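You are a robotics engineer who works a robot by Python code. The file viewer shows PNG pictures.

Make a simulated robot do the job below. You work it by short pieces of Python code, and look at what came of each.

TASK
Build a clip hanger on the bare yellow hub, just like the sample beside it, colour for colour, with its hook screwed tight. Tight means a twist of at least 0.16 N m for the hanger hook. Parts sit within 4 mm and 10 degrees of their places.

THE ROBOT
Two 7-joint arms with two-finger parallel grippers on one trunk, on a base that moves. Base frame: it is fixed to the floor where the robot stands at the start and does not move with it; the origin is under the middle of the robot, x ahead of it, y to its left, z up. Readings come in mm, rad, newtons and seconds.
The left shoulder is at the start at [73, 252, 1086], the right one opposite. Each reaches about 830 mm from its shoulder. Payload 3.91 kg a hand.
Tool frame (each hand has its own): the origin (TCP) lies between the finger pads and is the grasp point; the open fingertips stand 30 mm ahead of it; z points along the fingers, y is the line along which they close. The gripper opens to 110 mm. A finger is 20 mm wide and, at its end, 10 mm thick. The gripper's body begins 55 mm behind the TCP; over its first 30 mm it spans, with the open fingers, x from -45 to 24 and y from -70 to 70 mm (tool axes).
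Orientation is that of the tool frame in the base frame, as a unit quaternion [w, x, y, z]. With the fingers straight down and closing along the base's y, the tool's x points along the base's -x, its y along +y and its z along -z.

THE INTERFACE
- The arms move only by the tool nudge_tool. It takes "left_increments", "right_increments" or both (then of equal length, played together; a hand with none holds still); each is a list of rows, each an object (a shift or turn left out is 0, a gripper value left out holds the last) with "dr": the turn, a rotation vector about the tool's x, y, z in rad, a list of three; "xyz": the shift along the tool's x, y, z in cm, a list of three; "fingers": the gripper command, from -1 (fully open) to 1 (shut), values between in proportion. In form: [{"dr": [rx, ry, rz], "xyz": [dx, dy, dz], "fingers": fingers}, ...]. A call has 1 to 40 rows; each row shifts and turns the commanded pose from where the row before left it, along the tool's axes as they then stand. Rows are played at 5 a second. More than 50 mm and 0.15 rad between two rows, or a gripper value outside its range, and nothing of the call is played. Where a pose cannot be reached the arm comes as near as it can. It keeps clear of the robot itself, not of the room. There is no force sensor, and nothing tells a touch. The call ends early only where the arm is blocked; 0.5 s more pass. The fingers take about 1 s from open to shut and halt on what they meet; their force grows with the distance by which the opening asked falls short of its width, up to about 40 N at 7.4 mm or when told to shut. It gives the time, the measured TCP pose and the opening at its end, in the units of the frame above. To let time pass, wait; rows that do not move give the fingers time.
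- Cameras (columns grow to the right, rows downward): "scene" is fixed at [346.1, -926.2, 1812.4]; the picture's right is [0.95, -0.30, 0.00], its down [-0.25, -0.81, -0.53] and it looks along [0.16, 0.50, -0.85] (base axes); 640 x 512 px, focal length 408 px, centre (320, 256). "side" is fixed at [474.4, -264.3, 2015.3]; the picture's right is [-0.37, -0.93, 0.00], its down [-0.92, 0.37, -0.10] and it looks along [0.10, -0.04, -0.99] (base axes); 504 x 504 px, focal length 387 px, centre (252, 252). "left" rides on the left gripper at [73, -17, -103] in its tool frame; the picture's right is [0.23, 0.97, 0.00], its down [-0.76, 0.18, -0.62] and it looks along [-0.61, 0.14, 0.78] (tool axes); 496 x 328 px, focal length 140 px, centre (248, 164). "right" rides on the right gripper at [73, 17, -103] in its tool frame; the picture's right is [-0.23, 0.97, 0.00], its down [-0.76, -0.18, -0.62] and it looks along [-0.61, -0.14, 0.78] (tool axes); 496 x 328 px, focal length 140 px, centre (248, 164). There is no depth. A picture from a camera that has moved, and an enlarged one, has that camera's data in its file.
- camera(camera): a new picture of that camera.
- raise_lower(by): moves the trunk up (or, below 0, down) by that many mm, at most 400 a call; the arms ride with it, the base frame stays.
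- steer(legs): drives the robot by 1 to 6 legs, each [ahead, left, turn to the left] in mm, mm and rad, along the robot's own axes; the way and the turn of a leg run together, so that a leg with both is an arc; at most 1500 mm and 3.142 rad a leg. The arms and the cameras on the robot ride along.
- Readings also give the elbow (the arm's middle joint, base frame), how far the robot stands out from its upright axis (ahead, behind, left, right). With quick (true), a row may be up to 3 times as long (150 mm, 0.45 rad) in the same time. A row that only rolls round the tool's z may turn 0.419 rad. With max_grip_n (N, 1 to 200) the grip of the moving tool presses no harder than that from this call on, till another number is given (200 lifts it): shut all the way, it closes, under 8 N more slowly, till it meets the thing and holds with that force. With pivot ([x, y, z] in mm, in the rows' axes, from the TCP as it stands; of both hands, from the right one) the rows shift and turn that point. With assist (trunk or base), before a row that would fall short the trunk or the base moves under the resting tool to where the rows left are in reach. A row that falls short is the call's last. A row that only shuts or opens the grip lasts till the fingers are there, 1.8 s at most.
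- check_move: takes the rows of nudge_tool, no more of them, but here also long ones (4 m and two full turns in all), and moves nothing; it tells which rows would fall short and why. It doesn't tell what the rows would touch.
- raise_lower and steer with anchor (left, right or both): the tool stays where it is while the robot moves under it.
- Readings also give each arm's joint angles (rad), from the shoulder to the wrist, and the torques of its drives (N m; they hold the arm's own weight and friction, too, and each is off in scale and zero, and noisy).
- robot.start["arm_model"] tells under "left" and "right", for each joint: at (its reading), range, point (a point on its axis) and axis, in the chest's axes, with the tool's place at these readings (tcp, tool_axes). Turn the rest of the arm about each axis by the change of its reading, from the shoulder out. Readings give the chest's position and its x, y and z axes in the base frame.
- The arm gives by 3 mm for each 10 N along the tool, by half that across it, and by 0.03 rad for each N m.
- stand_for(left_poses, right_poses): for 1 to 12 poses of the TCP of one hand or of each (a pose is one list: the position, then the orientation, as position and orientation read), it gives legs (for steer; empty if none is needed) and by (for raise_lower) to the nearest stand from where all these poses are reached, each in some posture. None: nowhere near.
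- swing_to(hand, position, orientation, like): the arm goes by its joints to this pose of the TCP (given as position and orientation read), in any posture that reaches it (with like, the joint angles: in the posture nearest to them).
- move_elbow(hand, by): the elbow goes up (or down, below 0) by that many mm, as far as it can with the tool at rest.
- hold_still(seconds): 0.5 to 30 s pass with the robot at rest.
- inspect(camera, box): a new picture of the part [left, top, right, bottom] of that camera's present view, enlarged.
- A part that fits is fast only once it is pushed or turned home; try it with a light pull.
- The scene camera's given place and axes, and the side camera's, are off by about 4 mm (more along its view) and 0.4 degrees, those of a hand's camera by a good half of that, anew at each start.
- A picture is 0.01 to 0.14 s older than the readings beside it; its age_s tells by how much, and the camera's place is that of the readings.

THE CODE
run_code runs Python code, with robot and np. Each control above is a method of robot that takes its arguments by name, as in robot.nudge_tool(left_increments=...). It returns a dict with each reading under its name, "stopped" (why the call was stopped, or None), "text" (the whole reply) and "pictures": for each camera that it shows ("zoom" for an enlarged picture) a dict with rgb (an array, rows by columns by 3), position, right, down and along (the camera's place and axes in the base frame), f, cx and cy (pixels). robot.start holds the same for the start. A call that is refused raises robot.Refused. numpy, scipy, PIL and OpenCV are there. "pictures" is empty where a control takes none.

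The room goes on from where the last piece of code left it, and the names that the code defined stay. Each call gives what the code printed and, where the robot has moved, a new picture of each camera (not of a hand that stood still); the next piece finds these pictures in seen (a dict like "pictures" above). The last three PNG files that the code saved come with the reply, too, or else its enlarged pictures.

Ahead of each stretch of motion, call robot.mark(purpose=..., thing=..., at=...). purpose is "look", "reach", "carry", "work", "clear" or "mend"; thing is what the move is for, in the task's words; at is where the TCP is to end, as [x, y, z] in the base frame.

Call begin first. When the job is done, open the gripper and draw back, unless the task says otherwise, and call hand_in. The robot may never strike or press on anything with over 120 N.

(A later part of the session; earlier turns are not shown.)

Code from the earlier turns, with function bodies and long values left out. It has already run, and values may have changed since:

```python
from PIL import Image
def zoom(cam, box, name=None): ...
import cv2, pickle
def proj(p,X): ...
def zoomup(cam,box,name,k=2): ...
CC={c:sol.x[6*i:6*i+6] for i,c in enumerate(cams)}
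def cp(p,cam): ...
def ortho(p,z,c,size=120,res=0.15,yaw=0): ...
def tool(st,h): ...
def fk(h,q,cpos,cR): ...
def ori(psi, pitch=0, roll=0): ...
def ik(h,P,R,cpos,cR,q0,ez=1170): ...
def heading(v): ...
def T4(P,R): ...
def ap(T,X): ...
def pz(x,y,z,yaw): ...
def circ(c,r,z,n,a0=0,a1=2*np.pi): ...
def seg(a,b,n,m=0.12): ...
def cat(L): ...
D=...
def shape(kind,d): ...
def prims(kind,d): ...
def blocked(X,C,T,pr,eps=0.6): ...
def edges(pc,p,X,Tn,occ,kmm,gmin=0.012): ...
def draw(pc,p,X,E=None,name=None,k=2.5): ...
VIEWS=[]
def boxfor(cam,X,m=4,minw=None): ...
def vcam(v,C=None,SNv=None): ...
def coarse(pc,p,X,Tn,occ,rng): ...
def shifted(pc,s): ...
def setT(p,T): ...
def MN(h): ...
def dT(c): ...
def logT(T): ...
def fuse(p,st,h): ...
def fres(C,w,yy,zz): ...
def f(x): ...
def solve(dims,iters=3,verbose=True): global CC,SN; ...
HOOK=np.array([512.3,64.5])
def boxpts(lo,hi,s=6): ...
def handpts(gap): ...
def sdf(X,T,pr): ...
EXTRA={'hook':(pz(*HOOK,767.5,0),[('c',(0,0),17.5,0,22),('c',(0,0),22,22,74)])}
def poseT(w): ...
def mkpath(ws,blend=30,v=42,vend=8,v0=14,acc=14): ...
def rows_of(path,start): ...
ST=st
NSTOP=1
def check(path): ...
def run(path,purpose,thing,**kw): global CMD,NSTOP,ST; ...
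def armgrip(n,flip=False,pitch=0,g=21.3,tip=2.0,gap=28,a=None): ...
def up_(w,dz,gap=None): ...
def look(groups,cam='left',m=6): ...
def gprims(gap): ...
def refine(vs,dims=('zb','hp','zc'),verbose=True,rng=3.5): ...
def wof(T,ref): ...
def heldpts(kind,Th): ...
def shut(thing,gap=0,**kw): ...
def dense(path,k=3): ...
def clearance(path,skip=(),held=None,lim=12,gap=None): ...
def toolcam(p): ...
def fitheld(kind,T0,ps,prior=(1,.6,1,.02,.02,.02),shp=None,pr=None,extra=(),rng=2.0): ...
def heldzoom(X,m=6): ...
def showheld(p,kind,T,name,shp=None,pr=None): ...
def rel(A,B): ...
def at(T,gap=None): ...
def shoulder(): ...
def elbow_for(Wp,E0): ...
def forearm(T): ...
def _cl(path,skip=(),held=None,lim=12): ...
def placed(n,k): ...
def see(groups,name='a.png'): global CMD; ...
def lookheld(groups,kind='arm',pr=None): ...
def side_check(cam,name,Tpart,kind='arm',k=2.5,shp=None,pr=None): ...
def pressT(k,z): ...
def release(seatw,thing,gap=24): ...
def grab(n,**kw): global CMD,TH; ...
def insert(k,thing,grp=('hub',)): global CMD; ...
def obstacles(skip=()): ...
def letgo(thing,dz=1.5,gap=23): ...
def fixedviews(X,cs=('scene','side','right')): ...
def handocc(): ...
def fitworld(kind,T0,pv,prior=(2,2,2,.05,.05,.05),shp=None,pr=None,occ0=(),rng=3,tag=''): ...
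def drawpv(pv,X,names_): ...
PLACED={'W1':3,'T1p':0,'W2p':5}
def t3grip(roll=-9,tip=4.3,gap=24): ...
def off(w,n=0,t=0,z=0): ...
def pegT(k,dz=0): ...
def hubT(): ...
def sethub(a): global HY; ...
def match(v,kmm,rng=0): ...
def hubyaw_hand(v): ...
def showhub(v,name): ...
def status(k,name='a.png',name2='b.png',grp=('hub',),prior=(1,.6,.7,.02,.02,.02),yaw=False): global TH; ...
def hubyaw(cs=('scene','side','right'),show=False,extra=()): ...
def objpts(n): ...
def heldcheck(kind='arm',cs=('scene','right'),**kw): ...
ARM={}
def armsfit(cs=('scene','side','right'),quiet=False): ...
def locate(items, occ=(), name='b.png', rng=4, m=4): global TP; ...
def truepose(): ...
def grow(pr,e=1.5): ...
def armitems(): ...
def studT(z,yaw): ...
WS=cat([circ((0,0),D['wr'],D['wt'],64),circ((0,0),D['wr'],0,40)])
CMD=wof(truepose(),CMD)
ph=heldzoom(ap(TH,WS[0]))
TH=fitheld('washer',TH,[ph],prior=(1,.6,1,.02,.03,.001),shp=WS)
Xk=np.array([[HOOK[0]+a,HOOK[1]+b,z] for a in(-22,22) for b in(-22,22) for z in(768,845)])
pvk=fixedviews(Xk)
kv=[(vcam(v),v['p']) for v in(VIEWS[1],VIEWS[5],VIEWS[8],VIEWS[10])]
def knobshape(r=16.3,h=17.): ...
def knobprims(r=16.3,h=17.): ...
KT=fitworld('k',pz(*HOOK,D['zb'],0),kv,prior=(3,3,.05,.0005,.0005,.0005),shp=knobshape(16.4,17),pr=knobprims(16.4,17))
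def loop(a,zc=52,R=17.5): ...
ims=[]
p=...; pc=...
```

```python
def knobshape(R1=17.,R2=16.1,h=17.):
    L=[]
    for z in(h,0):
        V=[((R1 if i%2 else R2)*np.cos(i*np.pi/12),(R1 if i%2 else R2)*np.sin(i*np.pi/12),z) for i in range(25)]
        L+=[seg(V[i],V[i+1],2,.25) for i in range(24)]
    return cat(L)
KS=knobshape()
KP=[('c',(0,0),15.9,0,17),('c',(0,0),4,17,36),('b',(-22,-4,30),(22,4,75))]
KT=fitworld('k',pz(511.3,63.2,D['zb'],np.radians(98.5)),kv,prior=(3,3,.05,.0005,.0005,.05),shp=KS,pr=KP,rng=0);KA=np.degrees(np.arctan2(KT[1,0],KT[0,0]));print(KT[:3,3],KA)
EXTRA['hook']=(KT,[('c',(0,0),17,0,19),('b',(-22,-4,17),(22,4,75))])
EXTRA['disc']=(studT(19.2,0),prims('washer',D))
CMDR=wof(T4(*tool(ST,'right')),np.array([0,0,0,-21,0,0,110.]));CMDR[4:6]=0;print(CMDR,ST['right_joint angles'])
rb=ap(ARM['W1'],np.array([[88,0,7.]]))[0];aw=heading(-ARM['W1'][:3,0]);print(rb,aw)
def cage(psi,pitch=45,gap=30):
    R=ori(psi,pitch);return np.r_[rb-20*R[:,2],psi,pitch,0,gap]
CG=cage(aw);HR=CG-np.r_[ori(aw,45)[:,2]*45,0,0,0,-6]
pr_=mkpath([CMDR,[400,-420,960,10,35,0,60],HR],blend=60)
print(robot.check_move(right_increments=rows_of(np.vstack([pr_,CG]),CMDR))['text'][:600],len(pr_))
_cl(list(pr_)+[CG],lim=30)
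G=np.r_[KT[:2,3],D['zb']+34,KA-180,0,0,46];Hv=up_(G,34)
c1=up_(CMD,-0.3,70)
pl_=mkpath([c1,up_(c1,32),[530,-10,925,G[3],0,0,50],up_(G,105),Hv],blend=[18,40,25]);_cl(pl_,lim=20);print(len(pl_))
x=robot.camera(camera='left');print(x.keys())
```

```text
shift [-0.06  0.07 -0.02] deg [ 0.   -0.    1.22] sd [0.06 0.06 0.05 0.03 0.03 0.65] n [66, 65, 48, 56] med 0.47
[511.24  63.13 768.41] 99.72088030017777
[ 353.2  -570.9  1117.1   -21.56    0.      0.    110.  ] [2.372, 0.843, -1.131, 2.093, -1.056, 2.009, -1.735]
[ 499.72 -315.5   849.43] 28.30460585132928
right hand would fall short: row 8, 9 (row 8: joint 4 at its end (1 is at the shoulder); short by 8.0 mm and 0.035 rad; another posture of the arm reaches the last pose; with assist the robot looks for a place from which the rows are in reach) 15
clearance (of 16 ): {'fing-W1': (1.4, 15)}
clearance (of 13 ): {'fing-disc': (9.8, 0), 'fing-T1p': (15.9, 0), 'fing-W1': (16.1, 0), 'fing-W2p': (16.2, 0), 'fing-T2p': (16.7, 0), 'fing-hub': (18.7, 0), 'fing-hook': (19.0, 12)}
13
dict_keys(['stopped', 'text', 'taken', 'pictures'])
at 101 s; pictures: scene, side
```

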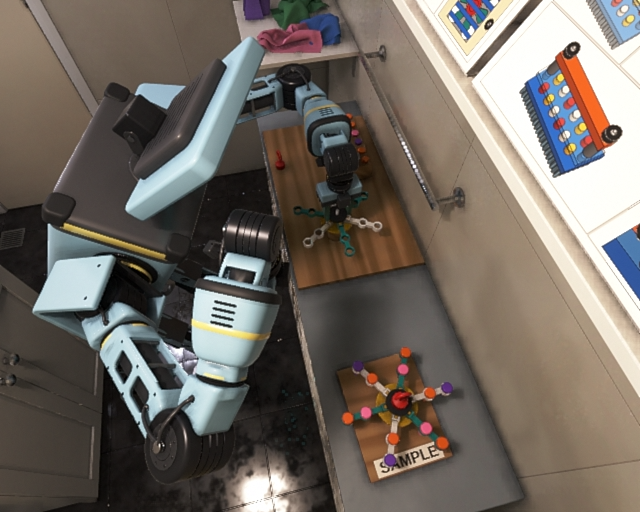

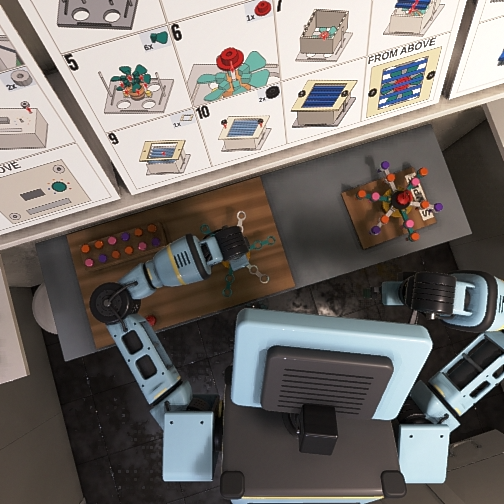

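```python
CG=cage(aw,42);HR=CG-np.r_[ori(aw,42)[:,2]*40,0,0,0,-6]
for mid in([455,-410,945,8,30,0,60],[470,-400,930,12,32,0,60]):
    pr_=mkpath([CMDR,mid,HR],blend=60)
    print(robot.check_move(right_increments=rows_of(np.vstack([pr_,CG]),CMDR))['text'][:500],len(pr_));_cl(list(pr_),lim=30)
cpos=np.array(ST['chest position']);cR=np.array(ST['chest axes']).T
q,e=ik('right',CG[:3],ori(*CG[3:6]),cpos,cR,np.array(ST['right_joint angles']),1000);print(q,e,fk('right',q,cpos,cR)[0][[3,5]])
```

```text
every row is in reach 15
clearance (of 15 ): {'fing-W1': (22.1, 14)}
every row is in reach 15
clearance (of 15 ): {'fing-W1': (22.1, 14)}
[ 1.84  0.35 -1.61  2.2  -2.49  1.23 -2.06] 7.560174708487466e-12 [[ 319.61 -685.52 1000.  ]
 [ 376.05 -382.11 1005.52]]
at 101 s; pictures: scene, side
```

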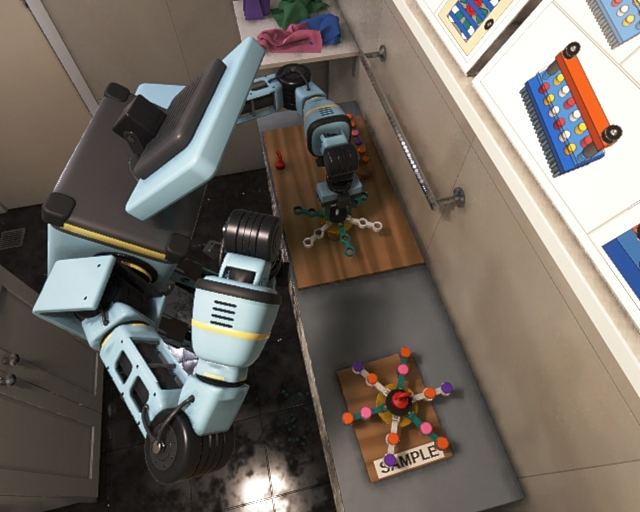

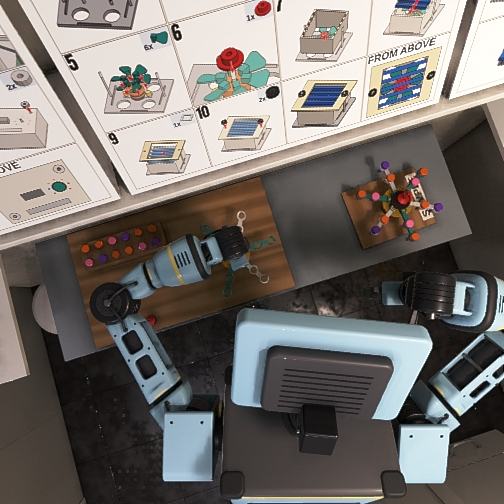

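```python
def pad(p,n,front=False):
    p=np.array(p);k=n-len(p)
    return p if k<=0 else (np.vstack([np.repeat(p[:1],k,0),p]) if front else np.vstack([p,np.repeat(p[-1:],k,0)]))
def resamp(p,start,n):
    P=np.vstack([start,p]);t=np.arange(1,n+1)*len(p)/n;return np.stack([np.interp(t,np.arange(len(P)),P[:,j]) for j in range(7)],1)
def run2(pl,pr,purpose,thing,**kw):
    global CMDR
    n=max(len(pl),len(pr));pl=resamp(pl,CMD,n);pr=resamp(pr,CMDR,n);rows=rows_of(pr,CMDR);CMDR=np.array(pr[-1])
    r=run(pl,purpose,thing,right_increments=rows,**kw)
    e=logT(np.linalg.inv(poseT(CMDR))@T4(*tool(r,'right')));print('   right err',poseT(CMDR)[:3,:3]@e[:3],np.degrees(e[3:]),'gap',r['right_finger_gap'],'J',np.array(r['right_joint angles']),'elbow',r['right_elbow'],'chest',r['chest position']);return r
r=letgo('black disc',dz=-0.3,gap=70)
pl_=mkpath([CMD,up_(CMD,32),[530,-10,925,G[3],0,0,50],up_(G,105),Hv],blend=[18,40,25])
pr_=mkpath([CMDR,[460,-405,940,10,30,0,60],HR],blend=60)
r=run2(pl_,pr_,'reach','red hook; right hand to steady the hub')
pv=locate([(KT,KS,KP)]);p=pv[0][0];draw(setT(p,truepose()@MN('left')@dT(CC['left'])),p,ap(KT,KS[0]),name='a.png')
```

```text
[55] t=102.1 stop=None err(world) [-0.31 -0.02  1.04] deg [-0.46  0.2   0.27] gap 69.5 J [ 2.08  0.68 -1.53  1.87  1.56 -1.59  0.04] tq [17.02  0.05  7.3   0.44  0.02 -0.1   0.07]
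[56] t=105.8 stop=None err(world) [-0.04  1.17  0.77] deg [0.07 0.09 0.1 ] gap 45.5 J [ 1.95  1.8  -1.67  2.41  1.41 -1.38 -0.4 ] tq [ 3.6   3.04  5.9   1.04  0.08 -0.1   0.01]
   right err [-0.67 -1.36 -0.92] [ 0.19 -0.02 -0.05] gap 36.1 J [ 2.02  0.39 -1.68  2.33 -2.41  1.21 -1.92] elbow [318.9, -701.4, 1051.5] chest [138.2, -252.0, 1096.3]
locate: vs reading [-0.82 -0.02 -0.41] sd [0.21 0.12 0.46] n [59] med 0.43 true-cmd [ 0.65  0.68  0.66  0.1  -0.06  0.08]
at 106 s; pictures: scene, right, left, side, a.png
```

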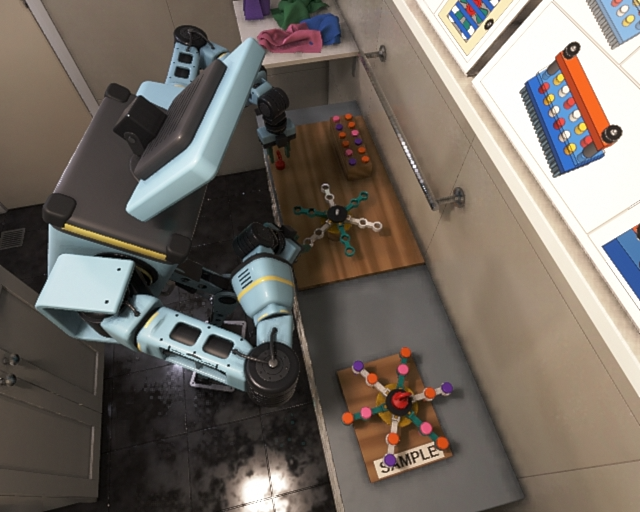

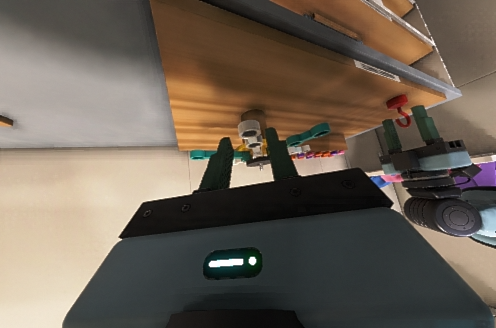

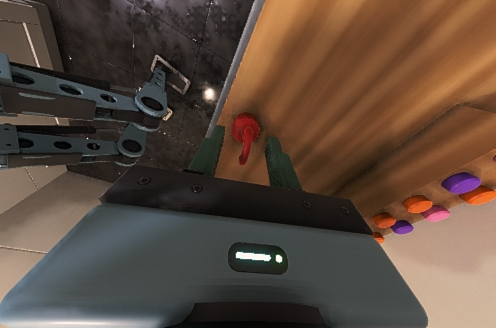

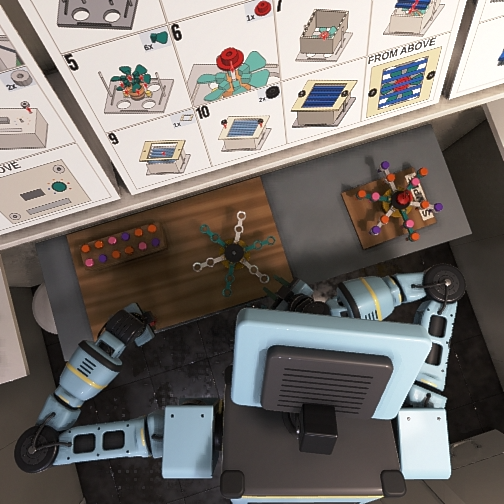

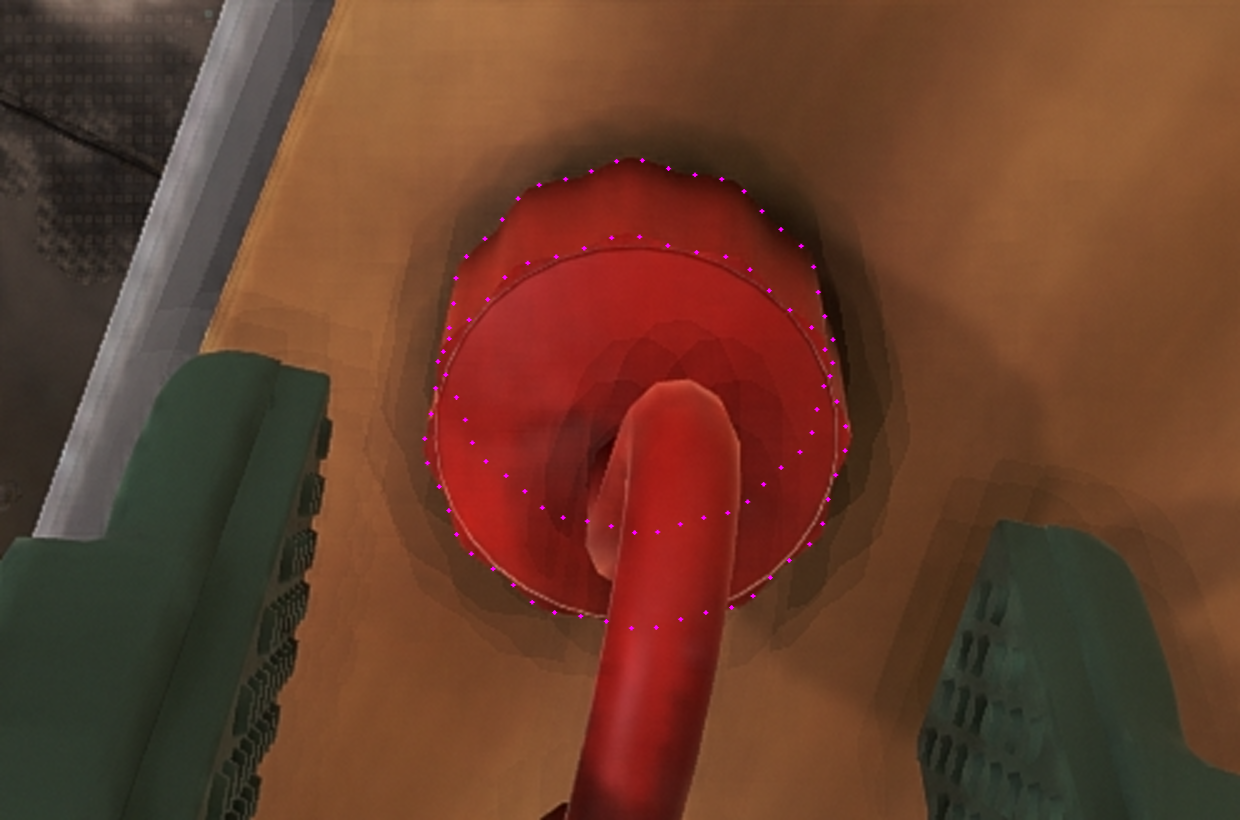

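```python
def locateR(items,rng=3,m=4,occ=()):
    pv=[];pc=cp(robot.camera(camera='right')['pictures']['right'],'right')
    for T,(X,Tn),pr in items:
        Xw=ap(T,X);uv=proj(pc,Xw);ok=(uv[:,0]>3)&(uv[:,0]<493)&(uv[:,1]>3)&(uv[:,1]<325)&~blocked(Xw,pc['position'],T4(*tool(ST,'right')),gprims(ST['right_finger_gap']))
        if ok.sum()<15: continue
        pv.append((zoom('right',boxfor('right',Xw[ok],m)),Xw,Tn@T[:3,:3].T))
    T0=fuse(pv[0][0],ST,'right');x=np.zeros(6);Mt=MN('right')@dT(CC['right']);prior=np.array([.7,.7,.7,.0015,.0015,.0015])
    for it,k in enumerate((1.0,1.2,0.8,0.6)):
        Tt=T0@dT(x);M=[];O=[(Tt,gprims(ST['right_finger_gap']+.5))]+[(T,pr) for T,_,pr in items]+list(occ)
        for p,Xw,Tw in pv:
            pc=setT(p,Tt@Mt);q=shifted(pc,coarse(pc,p,Xw,Tw,O,rng)) if it==0 else pc
            e=edges(q,p,Xw,Tw,O,k)
            if e is not None and len(e[0])>8: M.append((p,Xw[e[0]])+e[1:])
        f=lambda x:np.concatenate([((proj(setT(p,T0@dT(x)@Mt),X)-uv)*nn).sum(1)/np.hypot(.5,.15*s_) for p,X,uv,nn,s_ in M])
        for _ in range(4):
            r0=f(x);J=np.stack([(f(x+1e-4*e)-r0)/1e-4 for e in np.eye(6)],1);w=.2/(1+(r0/1.5)**2)
            Hs=J.T@(J*w[:,None])+np.diag(1/prior**2);x=x-np.linalg.solve(Hs,J.T@(w*r0)+x/prior**2)
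    T=T0@dT(x);print('locateR: vs reading',x[:3],'n',[len(m[1]) for m in M],'med',np.median(np.abs(r0)).round(2),'true-cmd',wof(T,CMDR)[:6]-CMDR[:6]);return T,pv
armsfit(('scene','side'))
TR,pvr=locateR(armitems()+[(EXTRA['disc'][0],WS,prims('washer',D))])
p=zoom('right',boxfor('right',ap(EXTRA['disc'][0],WS[0]),4))
draw(setT(p,TR@MN('right')@dT(CC['right'])),p,np.vstack([ap(EXTRA['disc'][0],WS[0]),ap(ARM['W1'],shape('arm',D)[0]),ap(studT(40,0),circ((0,0),3,0,12)[0])]),name='a.png')
```

```text
W1 [-0.48  0.23  1.2   0.73  2.9   0.07]
T1p [-0.32  0.1   1.22 -0.93  3.04  0.02]
W2p [-0.5  -0.24  1.56  0.34  3.04  0.02]
T3p [-0.57  0.39  1.53  0.54  3.08 -0.  ]
T2p [-0.39 -0.23  1.41  0.72  3.15 -0.14]
W3p [-0.22  0.18  1.44 -0.23  3.01 -0.  ]
locateR: vs reading [2.13 0.79 0.73] n [97, 31, 78, 76, 46, 51] med 0.8 true-cmd [-1.57 -1.12 -2.24  0.13  0.1   0.23]
at 106 s; pictures: a.png
```

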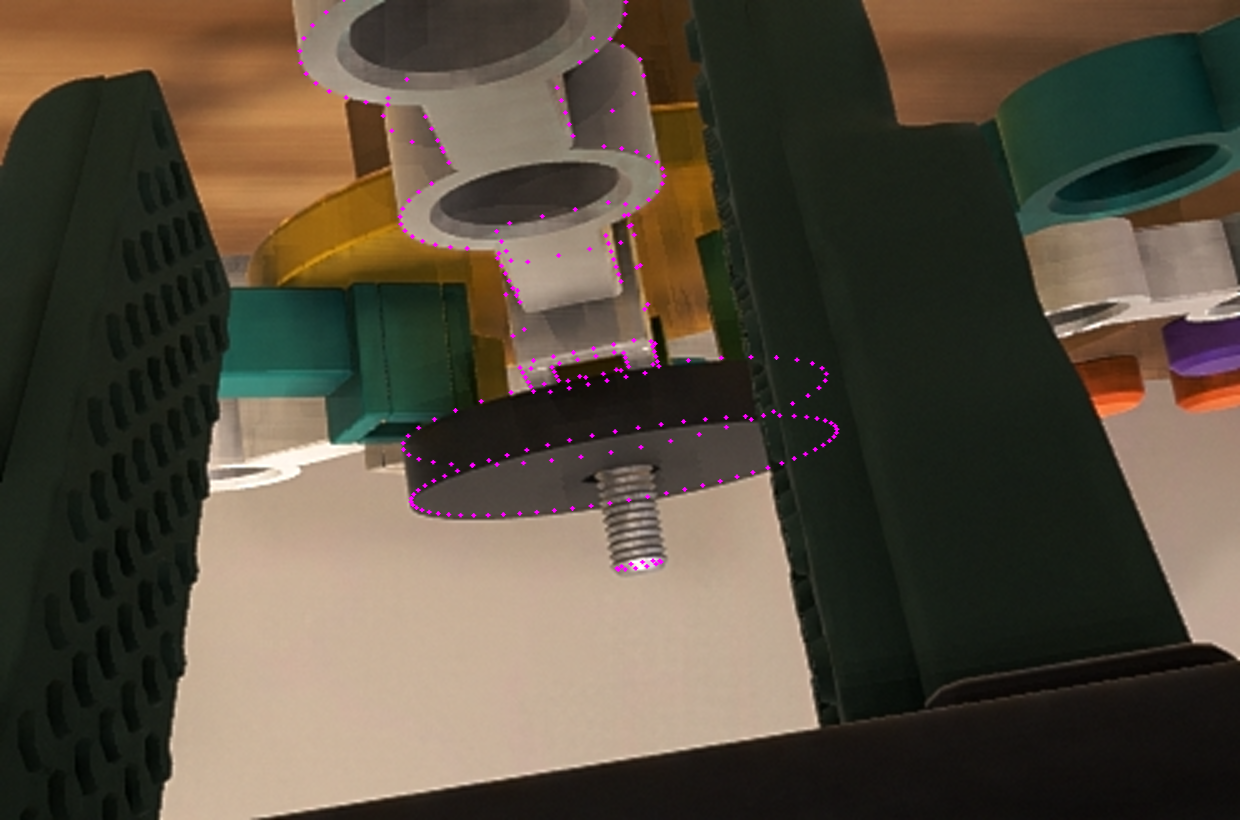

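```python
CMD=wof(truepose(),CMD);CMDR=wof(TR,CMDR)
G=np.r_[KT[:2,3],D['zb']+34,KA-180,0,0,44]
TH=np.linalg.inv(poseT(G))@KT
rb=ap(ARM['W1'],np.array([[88,0,7.5]]))[0];CG=cage(aw,42,34)
pl_=mkpath([CMD,up_(G,20),G],blend=6,v=12,v0=7,vend=3,acc=4)
pr_=mkpath([CMDR,CG-np.r_[ori(aw,42)[:,2]*26,0,0,0,0],CG],blend=8,v=12,v0=7,vend=3,acc=4)
r=run2(pl_,pr_,'reach','red hook; right hand round the white arm')
r=shut('red hook',max_grip_n=12)
del EXTRA['hook']
H=wof(studT(50,KA+155)@np.linalg.inv(TH),np.r_[0,0,0,75,0,0,0]);print(H)
path=mkpath([CMD,up_(CMD,70),[575,-140,940,20,0,0,0],up_(H,10),H],blend=[30,50,10],v=38,vend=5,acc=11)
clearance(path,held=ap(TH,np.vstack([KS[0]])),gap=33,lim=20);check(path)
TR,pvr=locateR(armitems()+[(EXTRA['disc'][0],WS,prims('washer',D))]);print('ring in right tool',ap(np.linalg.inv(TR),rb[None]))
zz=zoomup('right',[205,115,295,175],'a.png',2.5)
```

```text
[57] t=107.4 stop=None err(world) [-0.94 -0.43 -0.33] deg [ 0.    0.   -0.39] gap 44.9 J [ 1.88  1.76 -1.73  2.38  1.32 -1.28 -0.38] tq [ 3.6   3.72  5.56  1.16  0.05 -0.11  0.03]
   right err [0.54 1.83 1.19] [-0.04  0.03  0.04] gap 33.8 J [ 1.97  0.33 -1.71  2.2  -2.46  1.15 -1.95] elbow [331.9, -688.0, 1035.2] chest [138.2, -252.0, 1096.3]
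[58] t=108.6 stop=None err(world) [-0.94 -0.43 -0.33] deg [ 0.    0.   -0.39] gap 33.5 J [ 1.88  1.76 -1.73  2.38  1.32 -1.28 -0.38] tq [3.96 3.74 5.7  1.17 0.04 0.01 0.05]
[ 603.33 -259.51  929.92   74.72    0.     -0.      0.  ]
clearance (of 78 ): {'held-board': (4.6, 0), 'fing-board': (8.7, 0), 'held-hub': (15.4, 77), 'fing-hub': (18.5, 77)}
check: every row is in reach
locateR: vs reading [ 1.33 -0.68  0.5 ] n [90, 23, 79, 79, 47, 48] med 0.91 true-cmd [ 0.51 -0.13  0.14 -0.05 -0.09 -0.07]
ring in right tool [[ 0.35  0.35 19.85]]
at 109 s; pictures: scene, right, left, side, a.png
```

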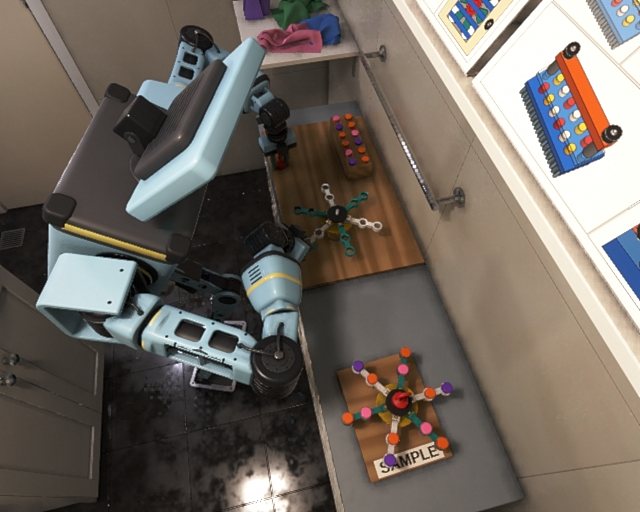

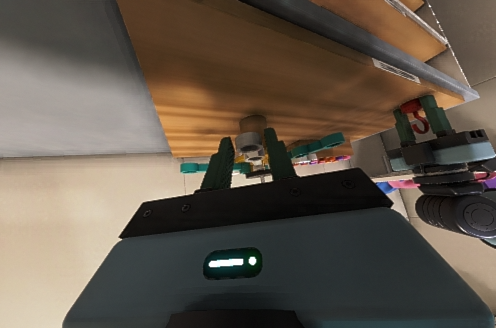

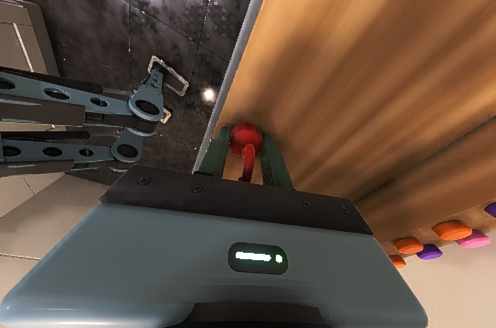

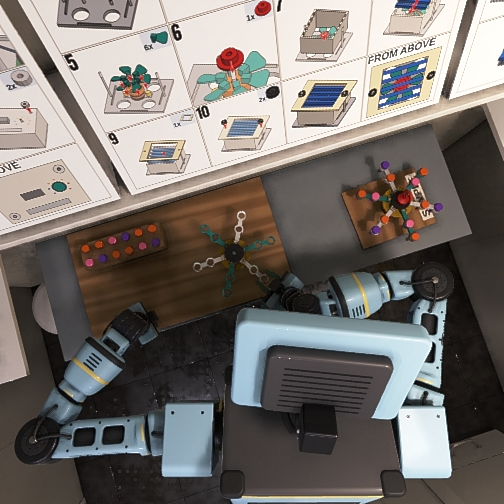

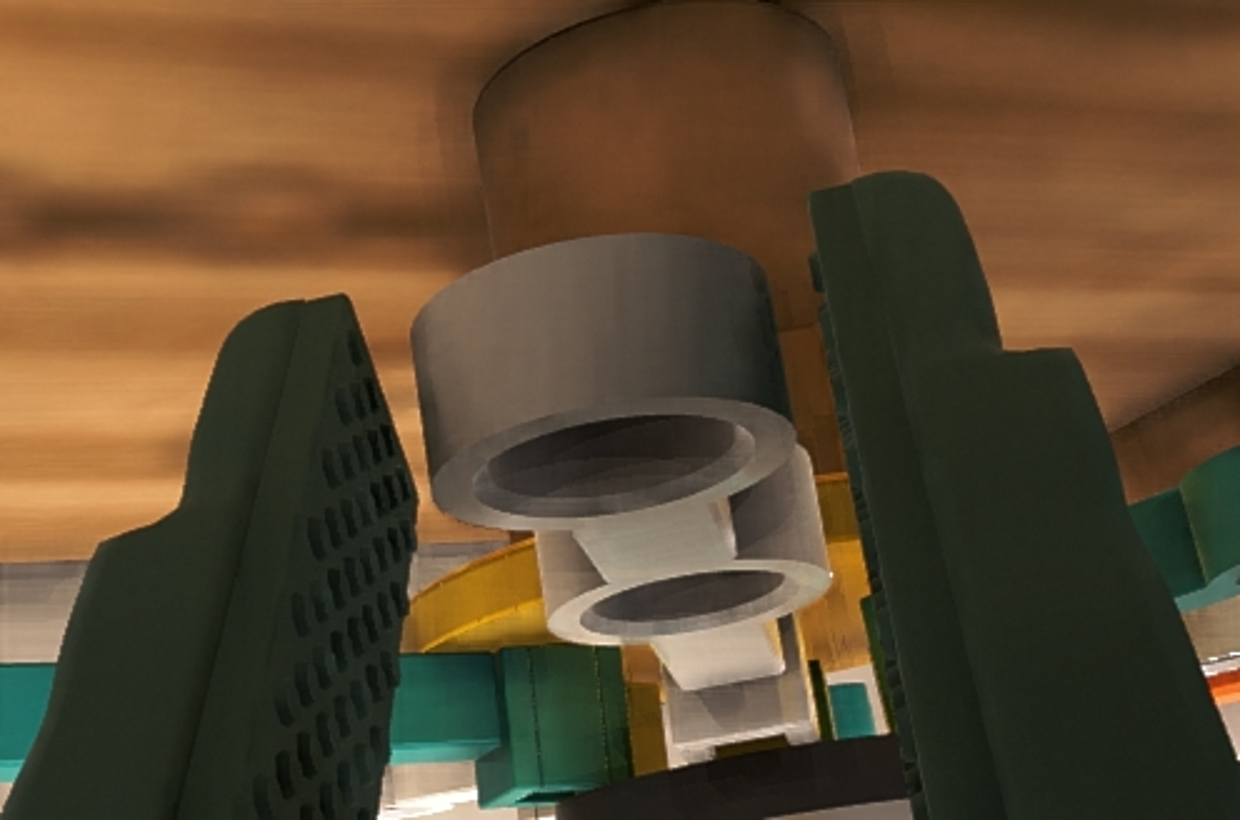

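```python
import inspect as _i
print(np.round(CMD,1), np.round(CMDR,1), NSTOP)
print(len(path)); print(np.round(np.array(path),1))
print(np.round(H,1))
print(np.round(TH,2))
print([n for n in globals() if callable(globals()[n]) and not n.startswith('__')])
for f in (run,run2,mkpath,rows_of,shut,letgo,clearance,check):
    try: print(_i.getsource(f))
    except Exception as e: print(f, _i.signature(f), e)
```

```text
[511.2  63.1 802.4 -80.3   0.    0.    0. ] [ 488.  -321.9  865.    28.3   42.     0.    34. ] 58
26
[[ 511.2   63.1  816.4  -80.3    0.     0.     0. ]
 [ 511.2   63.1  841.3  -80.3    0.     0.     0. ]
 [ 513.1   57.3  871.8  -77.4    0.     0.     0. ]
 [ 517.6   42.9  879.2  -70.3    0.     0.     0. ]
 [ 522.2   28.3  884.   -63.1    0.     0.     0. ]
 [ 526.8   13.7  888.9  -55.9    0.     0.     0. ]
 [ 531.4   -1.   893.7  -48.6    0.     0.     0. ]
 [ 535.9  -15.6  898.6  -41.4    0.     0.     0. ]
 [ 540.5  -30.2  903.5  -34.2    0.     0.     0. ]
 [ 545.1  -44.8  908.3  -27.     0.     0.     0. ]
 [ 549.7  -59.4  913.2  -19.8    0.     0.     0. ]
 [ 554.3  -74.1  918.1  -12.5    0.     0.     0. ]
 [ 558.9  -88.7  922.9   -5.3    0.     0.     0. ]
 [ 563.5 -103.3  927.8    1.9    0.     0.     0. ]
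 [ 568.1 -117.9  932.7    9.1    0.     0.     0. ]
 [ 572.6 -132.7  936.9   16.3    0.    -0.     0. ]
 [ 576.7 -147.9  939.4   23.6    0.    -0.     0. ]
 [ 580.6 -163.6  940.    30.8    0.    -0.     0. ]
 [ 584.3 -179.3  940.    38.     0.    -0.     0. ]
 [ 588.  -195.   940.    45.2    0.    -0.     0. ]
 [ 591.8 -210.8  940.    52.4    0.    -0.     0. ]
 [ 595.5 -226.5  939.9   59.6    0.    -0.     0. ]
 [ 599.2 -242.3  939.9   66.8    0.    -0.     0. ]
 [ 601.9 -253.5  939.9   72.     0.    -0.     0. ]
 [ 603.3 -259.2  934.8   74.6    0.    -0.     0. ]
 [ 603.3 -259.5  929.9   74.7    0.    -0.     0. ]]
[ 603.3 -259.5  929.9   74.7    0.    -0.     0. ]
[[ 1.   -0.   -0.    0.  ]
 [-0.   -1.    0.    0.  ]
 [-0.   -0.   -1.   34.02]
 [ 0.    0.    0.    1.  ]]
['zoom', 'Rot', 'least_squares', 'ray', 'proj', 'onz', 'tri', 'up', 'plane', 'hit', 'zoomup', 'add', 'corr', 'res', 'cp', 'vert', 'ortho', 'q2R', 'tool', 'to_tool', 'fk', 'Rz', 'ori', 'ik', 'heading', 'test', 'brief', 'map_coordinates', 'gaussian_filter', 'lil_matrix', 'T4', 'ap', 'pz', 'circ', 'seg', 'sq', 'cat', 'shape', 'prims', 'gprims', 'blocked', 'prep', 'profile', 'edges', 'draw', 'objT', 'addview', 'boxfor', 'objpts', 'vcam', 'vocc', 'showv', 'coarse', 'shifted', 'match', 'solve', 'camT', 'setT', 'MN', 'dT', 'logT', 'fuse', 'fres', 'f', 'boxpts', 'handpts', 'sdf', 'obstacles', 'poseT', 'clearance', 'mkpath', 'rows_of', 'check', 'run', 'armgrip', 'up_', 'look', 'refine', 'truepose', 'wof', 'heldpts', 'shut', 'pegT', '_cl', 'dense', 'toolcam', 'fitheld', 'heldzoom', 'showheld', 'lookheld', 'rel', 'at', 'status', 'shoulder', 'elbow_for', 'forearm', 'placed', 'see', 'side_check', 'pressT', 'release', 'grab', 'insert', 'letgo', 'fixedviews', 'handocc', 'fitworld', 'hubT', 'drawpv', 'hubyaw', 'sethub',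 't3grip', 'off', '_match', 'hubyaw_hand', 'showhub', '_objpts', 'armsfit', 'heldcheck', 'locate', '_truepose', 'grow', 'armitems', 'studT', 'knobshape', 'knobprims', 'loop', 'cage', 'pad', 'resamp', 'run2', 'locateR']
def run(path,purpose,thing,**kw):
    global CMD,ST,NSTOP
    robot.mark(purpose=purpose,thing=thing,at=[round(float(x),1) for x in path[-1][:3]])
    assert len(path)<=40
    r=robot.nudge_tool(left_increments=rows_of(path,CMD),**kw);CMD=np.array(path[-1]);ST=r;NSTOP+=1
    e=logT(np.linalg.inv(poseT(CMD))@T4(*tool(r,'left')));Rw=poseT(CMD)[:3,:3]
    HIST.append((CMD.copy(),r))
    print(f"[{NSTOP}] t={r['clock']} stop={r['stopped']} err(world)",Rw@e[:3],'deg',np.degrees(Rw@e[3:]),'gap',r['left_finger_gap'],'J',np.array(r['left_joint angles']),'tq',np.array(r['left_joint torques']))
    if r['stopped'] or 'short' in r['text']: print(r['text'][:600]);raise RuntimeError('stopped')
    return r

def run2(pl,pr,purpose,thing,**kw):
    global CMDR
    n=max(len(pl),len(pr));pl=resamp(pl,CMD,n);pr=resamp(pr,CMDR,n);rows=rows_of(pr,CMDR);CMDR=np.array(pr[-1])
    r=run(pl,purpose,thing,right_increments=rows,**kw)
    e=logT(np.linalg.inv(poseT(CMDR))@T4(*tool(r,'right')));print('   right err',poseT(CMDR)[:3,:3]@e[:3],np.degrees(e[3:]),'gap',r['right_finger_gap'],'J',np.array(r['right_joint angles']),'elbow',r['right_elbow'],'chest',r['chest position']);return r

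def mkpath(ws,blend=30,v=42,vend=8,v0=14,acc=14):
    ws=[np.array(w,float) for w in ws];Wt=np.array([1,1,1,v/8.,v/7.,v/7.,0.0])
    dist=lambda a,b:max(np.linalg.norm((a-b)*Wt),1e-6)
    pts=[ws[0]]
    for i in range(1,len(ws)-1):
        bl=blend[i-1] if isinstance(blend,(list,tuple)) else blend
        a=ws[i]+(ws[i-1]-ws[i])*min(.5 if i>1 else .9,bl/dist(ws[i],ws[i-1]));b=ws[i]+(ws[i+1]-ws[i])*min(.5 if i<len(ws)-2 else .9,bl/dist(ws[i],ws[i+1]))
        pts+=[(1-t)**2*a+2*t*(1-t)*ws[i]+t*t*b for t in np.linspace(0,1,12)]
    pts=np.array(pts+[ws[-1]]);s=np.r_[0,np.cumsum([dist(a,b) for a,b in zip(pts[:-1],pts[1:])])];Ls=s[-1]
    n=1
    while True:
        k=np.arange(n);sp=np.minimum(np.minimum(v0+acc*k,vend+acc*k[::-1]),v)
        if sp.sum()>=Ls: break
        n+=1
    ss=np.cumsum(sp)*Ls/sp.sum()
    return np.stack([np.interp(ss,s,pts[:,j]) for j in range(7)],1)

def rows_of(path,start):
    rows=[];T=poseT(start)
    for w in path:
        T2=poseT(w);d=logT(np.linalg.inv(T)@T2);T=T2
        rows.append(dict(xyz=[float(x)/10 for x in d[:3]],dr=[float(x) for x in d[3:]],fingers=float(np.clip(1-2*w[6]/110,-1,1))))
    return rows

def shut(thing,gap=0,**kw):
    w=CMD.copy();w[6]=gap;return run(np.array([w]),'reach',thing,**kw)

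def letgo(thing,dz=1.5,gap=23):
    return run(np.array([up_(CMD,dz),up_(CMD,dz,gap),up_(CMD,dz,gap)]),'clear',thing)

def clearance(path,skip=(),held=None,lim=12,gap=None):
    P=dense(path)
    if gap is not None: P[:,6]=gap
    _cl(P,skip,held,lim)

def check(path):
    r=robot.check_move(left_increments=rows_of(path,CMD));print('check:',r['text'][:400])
at 109 s; pictures: none, as the robot has not moved
```

```python
r=run(path,'carry','hanger hook')
print(r['pictures'].keys())
```

```text
[59] t=114.3 stop=None err(world) [-1.83 -0.49 -0.02] deg [-0.25 -0.05 -0.25] gap 33.2 J [ 2.16  0.68 -1.54  1.88  1.63 -1.62  2.87] tq [16.9  -1.43  7.27 -0.33  0.01 -0.15  0.01]
dict_keys([])
at 114 s; pictures: scene, left, side
```

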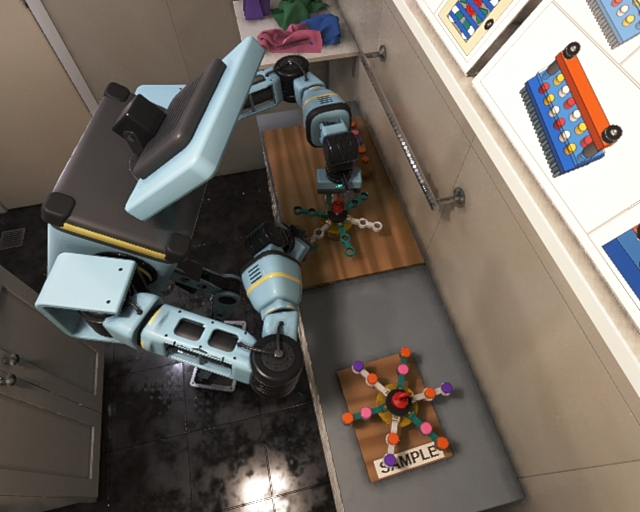

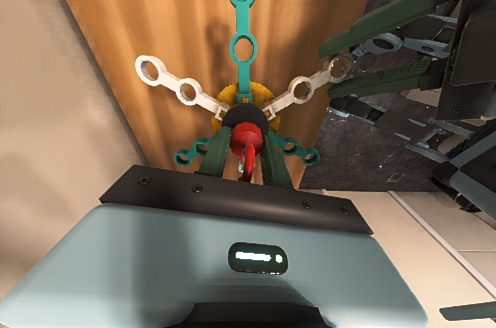

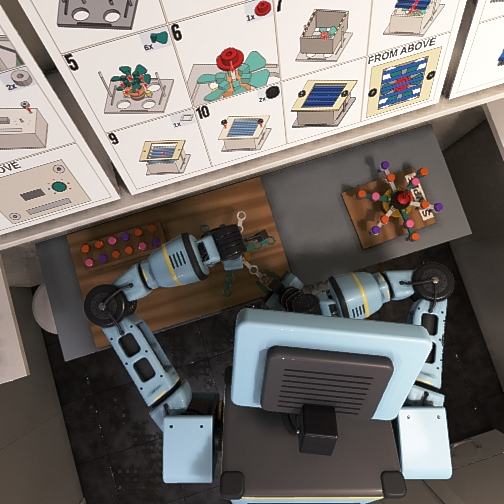

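```python
ph=heldzoom(ap(TH,KS[0]))
TH1=fitheld('k',TH,[ph],shp=KS,pr=KP)
showheld(ph,'k',TH1,'a.png',shp=KS,pr=KP)
pv=locate(armitems(),occ=[(TH1,KP)])
Tk=truepose()@TH1
print('knob base',Tk[:3,3]-studT(0,0)[:3,3],'axis',Tk[:3,2])
pr_=zoom('right',boxfor('right',np.vstack([ap(Tk,KS[0]),ap(studT(19,0),WS[0])]),6))
from PIL import Image
Image.fromarray(pr_['rgb'][::-1,::-1]).resize((992,int(992*pr_['rgb'].shape[0]/pr_['rgb'].shape[1]))).save('b.png')
zoomup('scene',boxfor('scene',np.vstack([ap(Tk,KS[0]),ap(studT(0,0),WS[0])]),15),'c.png',1)
```

```text
held shift [ 1.06 -0.02 -0.37] deg [-0.15 -0.25  0.32] sd [0.17 0.09 0.31 0.36 0.35 0.54] n 63 med 0.29
locate: vs reading [-0.04  0.12 -0.66] sd [0.08 0.08 0.08] n [120, 63, 119, 79, 84] med 0.47 true-cmd [-1.19 -0.5   0.54 -0.2  -0.31  0.12]
knob base [-1.47 -1.72 50.17] axis [0.   0.01 1.  ]
at 114 s; pictures: a.png, b.png, c.png
```

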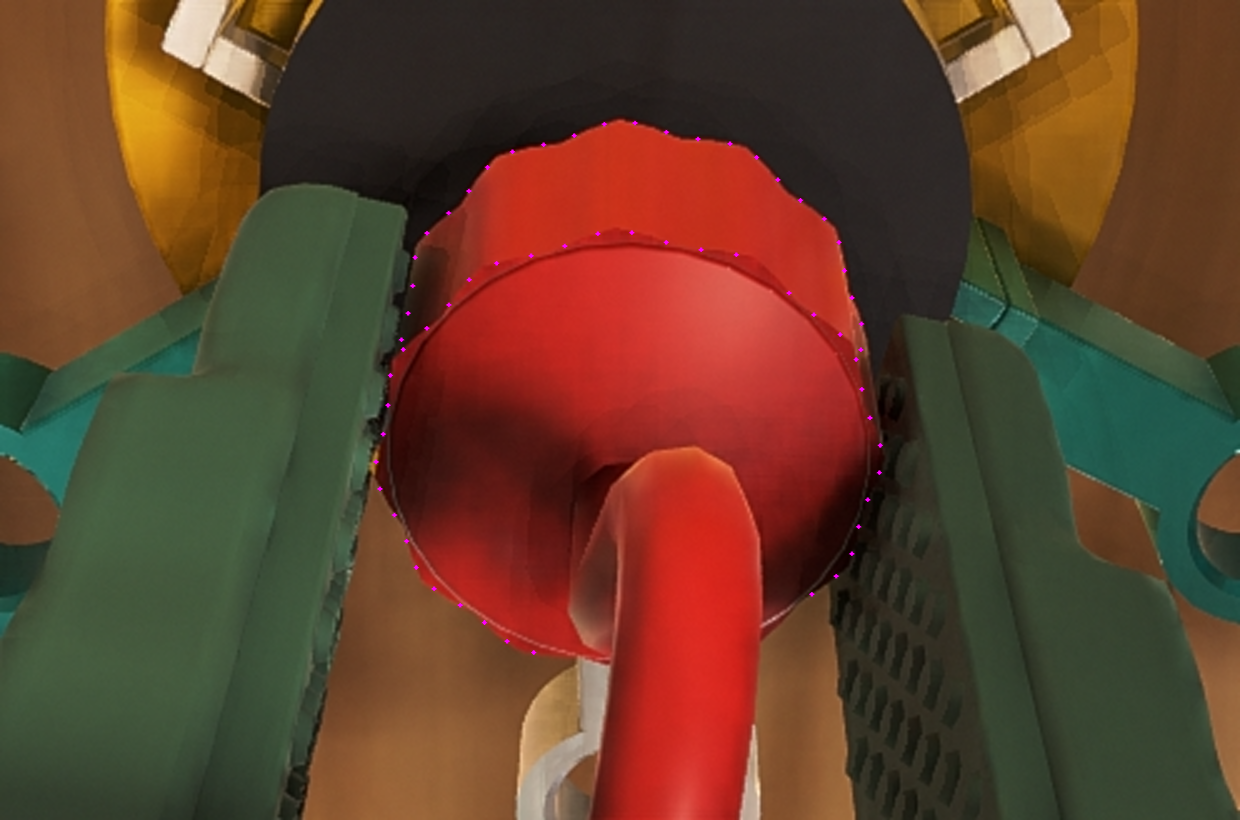

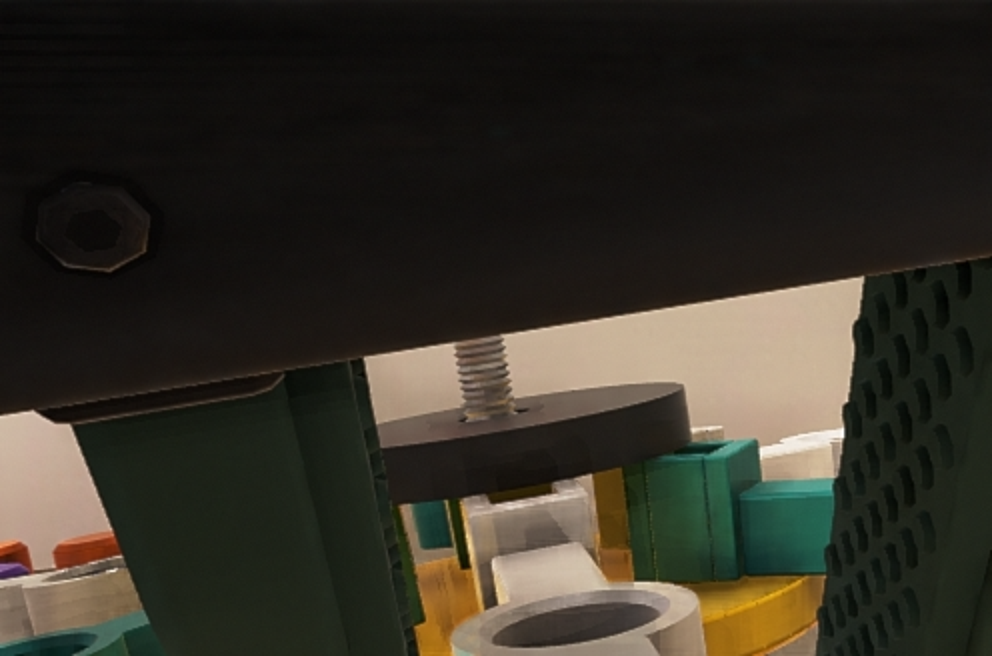

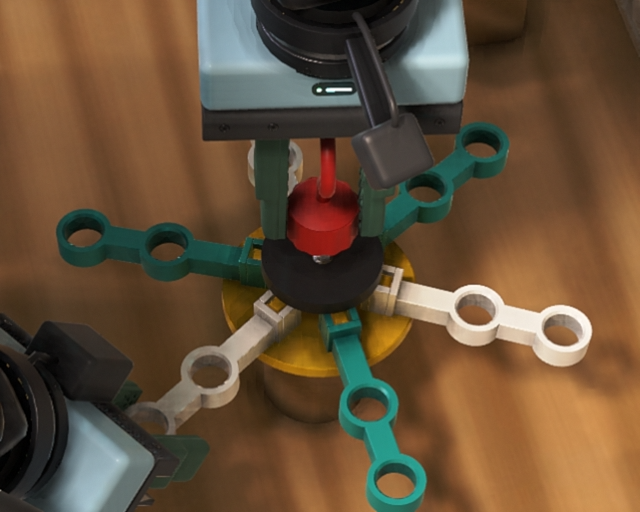

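```python
Tk=truepose()@TH1
pv=fixedviews(ap(Tk,KS[0]),('scene',))
Tk2=fitworld('k',Tk,pv,prior=(2,2,.3,.005,.005,.01),shp=KS,pr=KP,occ0=handocc(),rng=1.5,tag='knob by scene')
print(Tk2[:3,3]-studT(0,0)[:3,3])
Td=studT(19.2,0)
pv=fixedviews(ap(Td,WS[0]),('scene',))
WP=EXTRA['disc'][1]
Td2=fitworld('d',Td,pv,prior=(2,2,.3,.005,.005,.01),shp=WS,pr=WP,occ0=handocc()+[(Tk,KP)],rng=1.5,tag='disc by scene')
print(Td2[:3,3]-studT(0,0)[:3,3])
# arms by scene
for n in PLACED:
    T=ARM[n];pv=fixedviews(ap(T,shape('arm',D)[0]),('scene',))
    try:
        T2=fitworld('arm',T,pv,prior=(2,2,.3,.005,.005,.005),occ0=handocc()+[(Tk,KP),EXTRA['disc']],rng=1.5,tag=n);print('   world',T2[:3,3]-T[:3,3])
    except Exception as e: print(n,e)
print(ST['text'][:1500])
```

```text
knob by scene shift [-0.12  0.15  0.01] deg [-0.05 -0.15 -0.04] sd [0.29 0.21 0.3  0.28 0.28 0.55] n [37] med 1.14
[-1.3  -1.64 50.18]
disc by scene shift [ 0.34  0.24 -0.  ] deg [-0.01  0.02  0.  ] sd [0.14 0.25 0.3  0.28 0.27 0.57] n [55] med 0.44
[ 0.34  0.24 19.2 ]
W1 shift [ 0.03 -0.02 -0.  ] deg [-0.03 -0.03  0.03] sd [0.21 0.19 0.3  0.26 0.24 0.15] n [110] med 0.33
   world [-0.04  0.   -0.  ]
T1p shift [-0.05  0.07 -0.  ] deg [ 0.03 -0.01  0.05] sd [0.42 0.46 0.3  0.28 0.27 0.24] n [26] med 0.17
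   world [-0.08  0.04  0.  ]
W2p shift [-0.07 -0.07  0.06] deg [-0.03 -0.03 -0.03] sd [0.1  0.25 0.29 0.25 0.22 0.18] n [126] med 0.52
   world [-0.09 -0.03  0.06]
T3p shift [ 0.02 -0.02 -0.  ] deg [-0.07  0.    0.04] sd [0.25 0.13 0.3  0.26 0.21 0.1 ] n [131] med 0.33
   world [-0.02 -0.02 -0.  ]
T2p shift [ 0.09  0.   -0.05] deg [ 0.14  0.14 -0.06] sd [0.13 0.27 0.3  0.25 0.19 0.17] n [120] med 0.43
   world [-0.08  0.04 -0.06]
W3p shift [-0.07  0.08  0.01] deg [-0.01 -0.01 -0.02] sd [0.45 0.28 0.3  0.28 0.28 0.28] n [22] med 0.42
   world [-0.08 -0.07  0.01]
clock: 114.3
left_position: [601.5, -260.0, 929.9]
left_orientation: [-0.001, -0.605, 0.796, -0.002]
left_finger_gap: 33.2
left_joint angles: [2.159, 0.682, -1.538, 1.876, 1.63, -1.616, 2.871]
left_joint torques: [16.9, -1.43, 7.27, -0.33, 0.01, -0.15, 0.01]
left_elbow: [571.7, 44.6, 1103.6]
right_position: [488.5, -320.1, 866.5]
right_orientation: [0.347, -0.228, 0.905, 0.088]
right_finger_gap: 33.8
right_joint angles: [1.974, 0.33, -1.726, 2.199, -2.463, 1.145, -1.943]
right_joint torques: [15.47, -2.26, 8.01, 1.05, -0.52, -0.35, -0.03]
right_elbow: [329.7, -685.6, 1042.7]
left joints allow a turn about the tool's z of: [5.76, -0.175]
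trunk travel left (down, up): [-350.0, 164.0]
robot x, y, heading: [85.2, -233.9, -0.372]
stands out: [548.0, 306.0, 502.0, 397.0]
chest position: [137.4, -251.6, 1097.4]
chest axes: [[0.8006, -0.3156, -0.5094], [0.3667, 0.9304, -0.0001], [0.474, -0.1867, 0.8605]]
at 114 s; pictures: 640_zoom.png, 642_zoom.png, 644_zoom.png
```

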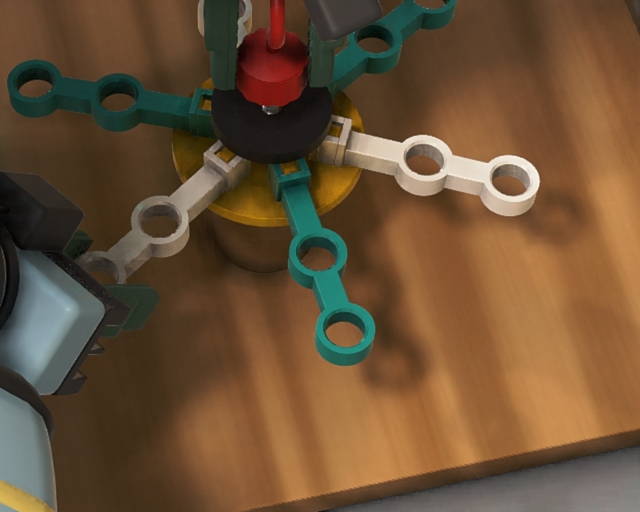

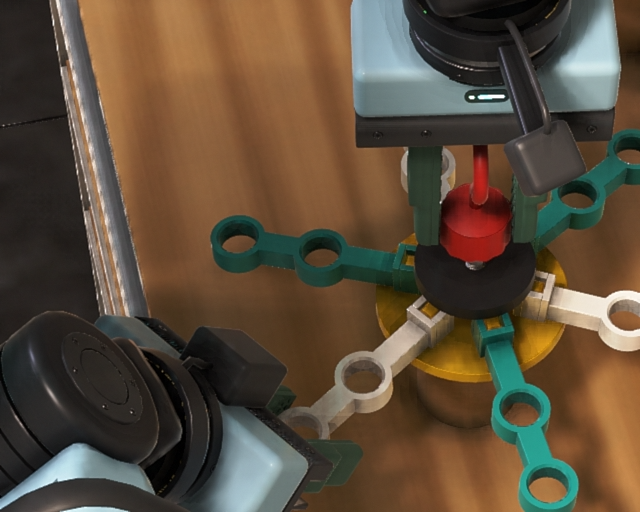

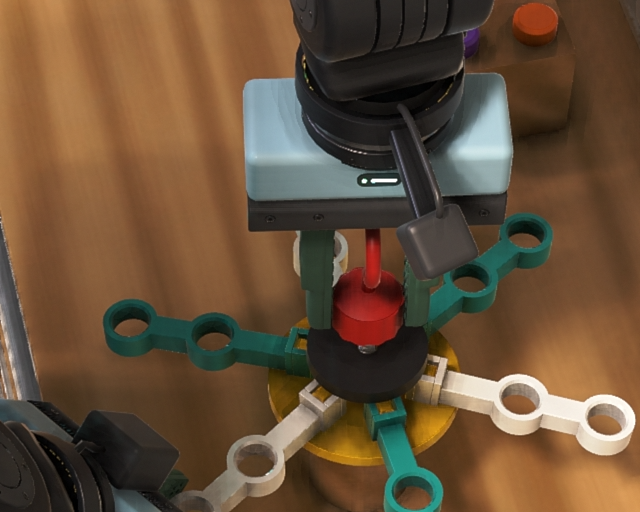

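```python
TH=TH.copy();TH[:3,3]=TH1[:3,3]
CMD=wof(truepose(),CMD);print(CMD)
def hookw(z,psi,gap=0):
    w=np.array([0,0,0,psi,0,0,gap],float);T=poseT(w)@TH;w[:3]=studT(z,0)[:3,3]-T[:3,3];return w
psi0=CMD[3]
path=np.array([hookw(46,psi0),hookw(42.5,psi0),hookw(40,psi0),hookw(38,psi0)])
print(path)
r=run(path,'carry','hanger hook')
def side(name='b.png'):
    X=np.vstack([ap(studT(28,0),KS[0]),ap(studT(19,0),WS[0])])
    p=zoom('right',boxfor('right',X,4));Image.fromarray(p['rgb'][::-1,::-1]).resize((992,int(992*p['rgb'].shape[0]/p['rgb'].shape[1]))).save(name);return p
def hookstate():
    global TH1
    ph=heldzoom(ap(TH,KS[0]));TH1=fitheld('k',TH,[ph],shp=KS,pr=KP);showheld(ph,'k',TH1,'a.png',shp=KS,pr=KP)
    locate(armitems(),occ=[(TH1,KP)]);Tk=truepose()@TH1
    print('knob base',Tk[:3,3]-studT(0,0)[:3,3],'axis',Tk[:3,2]);side()
hookstate()
```

```text
[ 602.14 -260.01  930.46   74.52   -0.31    0.12    0.  ]
[[ 603.64 -258.49  926.29   74.52    0.      0.      0.  ]
 [ 603.64 -258.49  922.79   74.52    0.      0.      0.  ]
 [ 603.64 -258.49  920.29   74.52    0.      0.      0.  ]
 [ 603.64 -258.49  918.29   74.52    0.      0.      0.  ]]
[60] t=115.5 stop=None err(world) [-0.64  0.29  0.51] deg [ 0.46  0.35 -0.04] gap 33.2 J [ 2.14  0.68 -1.55  1.87  1.61 -1.61  2.86] tq [17.05 -0.77  7.23  0.13  0.07  0.01 -0.01]
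held shift [0.04 0.06 0.08] deg [-0.01 -0.31  0.16] sd [0.17 0.09 0.32 0.36 0.35 0.55] n 62 med 0.38
locate: vs reading [ 0.67 -0.79  0.04] sd [0.07 0.07 0.08] n [122, 58, 121, 72, 84] med 0.47 true-cmd [ 0.23 -0.71 -0.17 -0.02  0.26 -0.38]
knob base [ 0.09 -0.55 37.91] axis [ 0.01 -0.    1.  ]
at 115 s; pictures: scene, left, side, a.png, b.png
```

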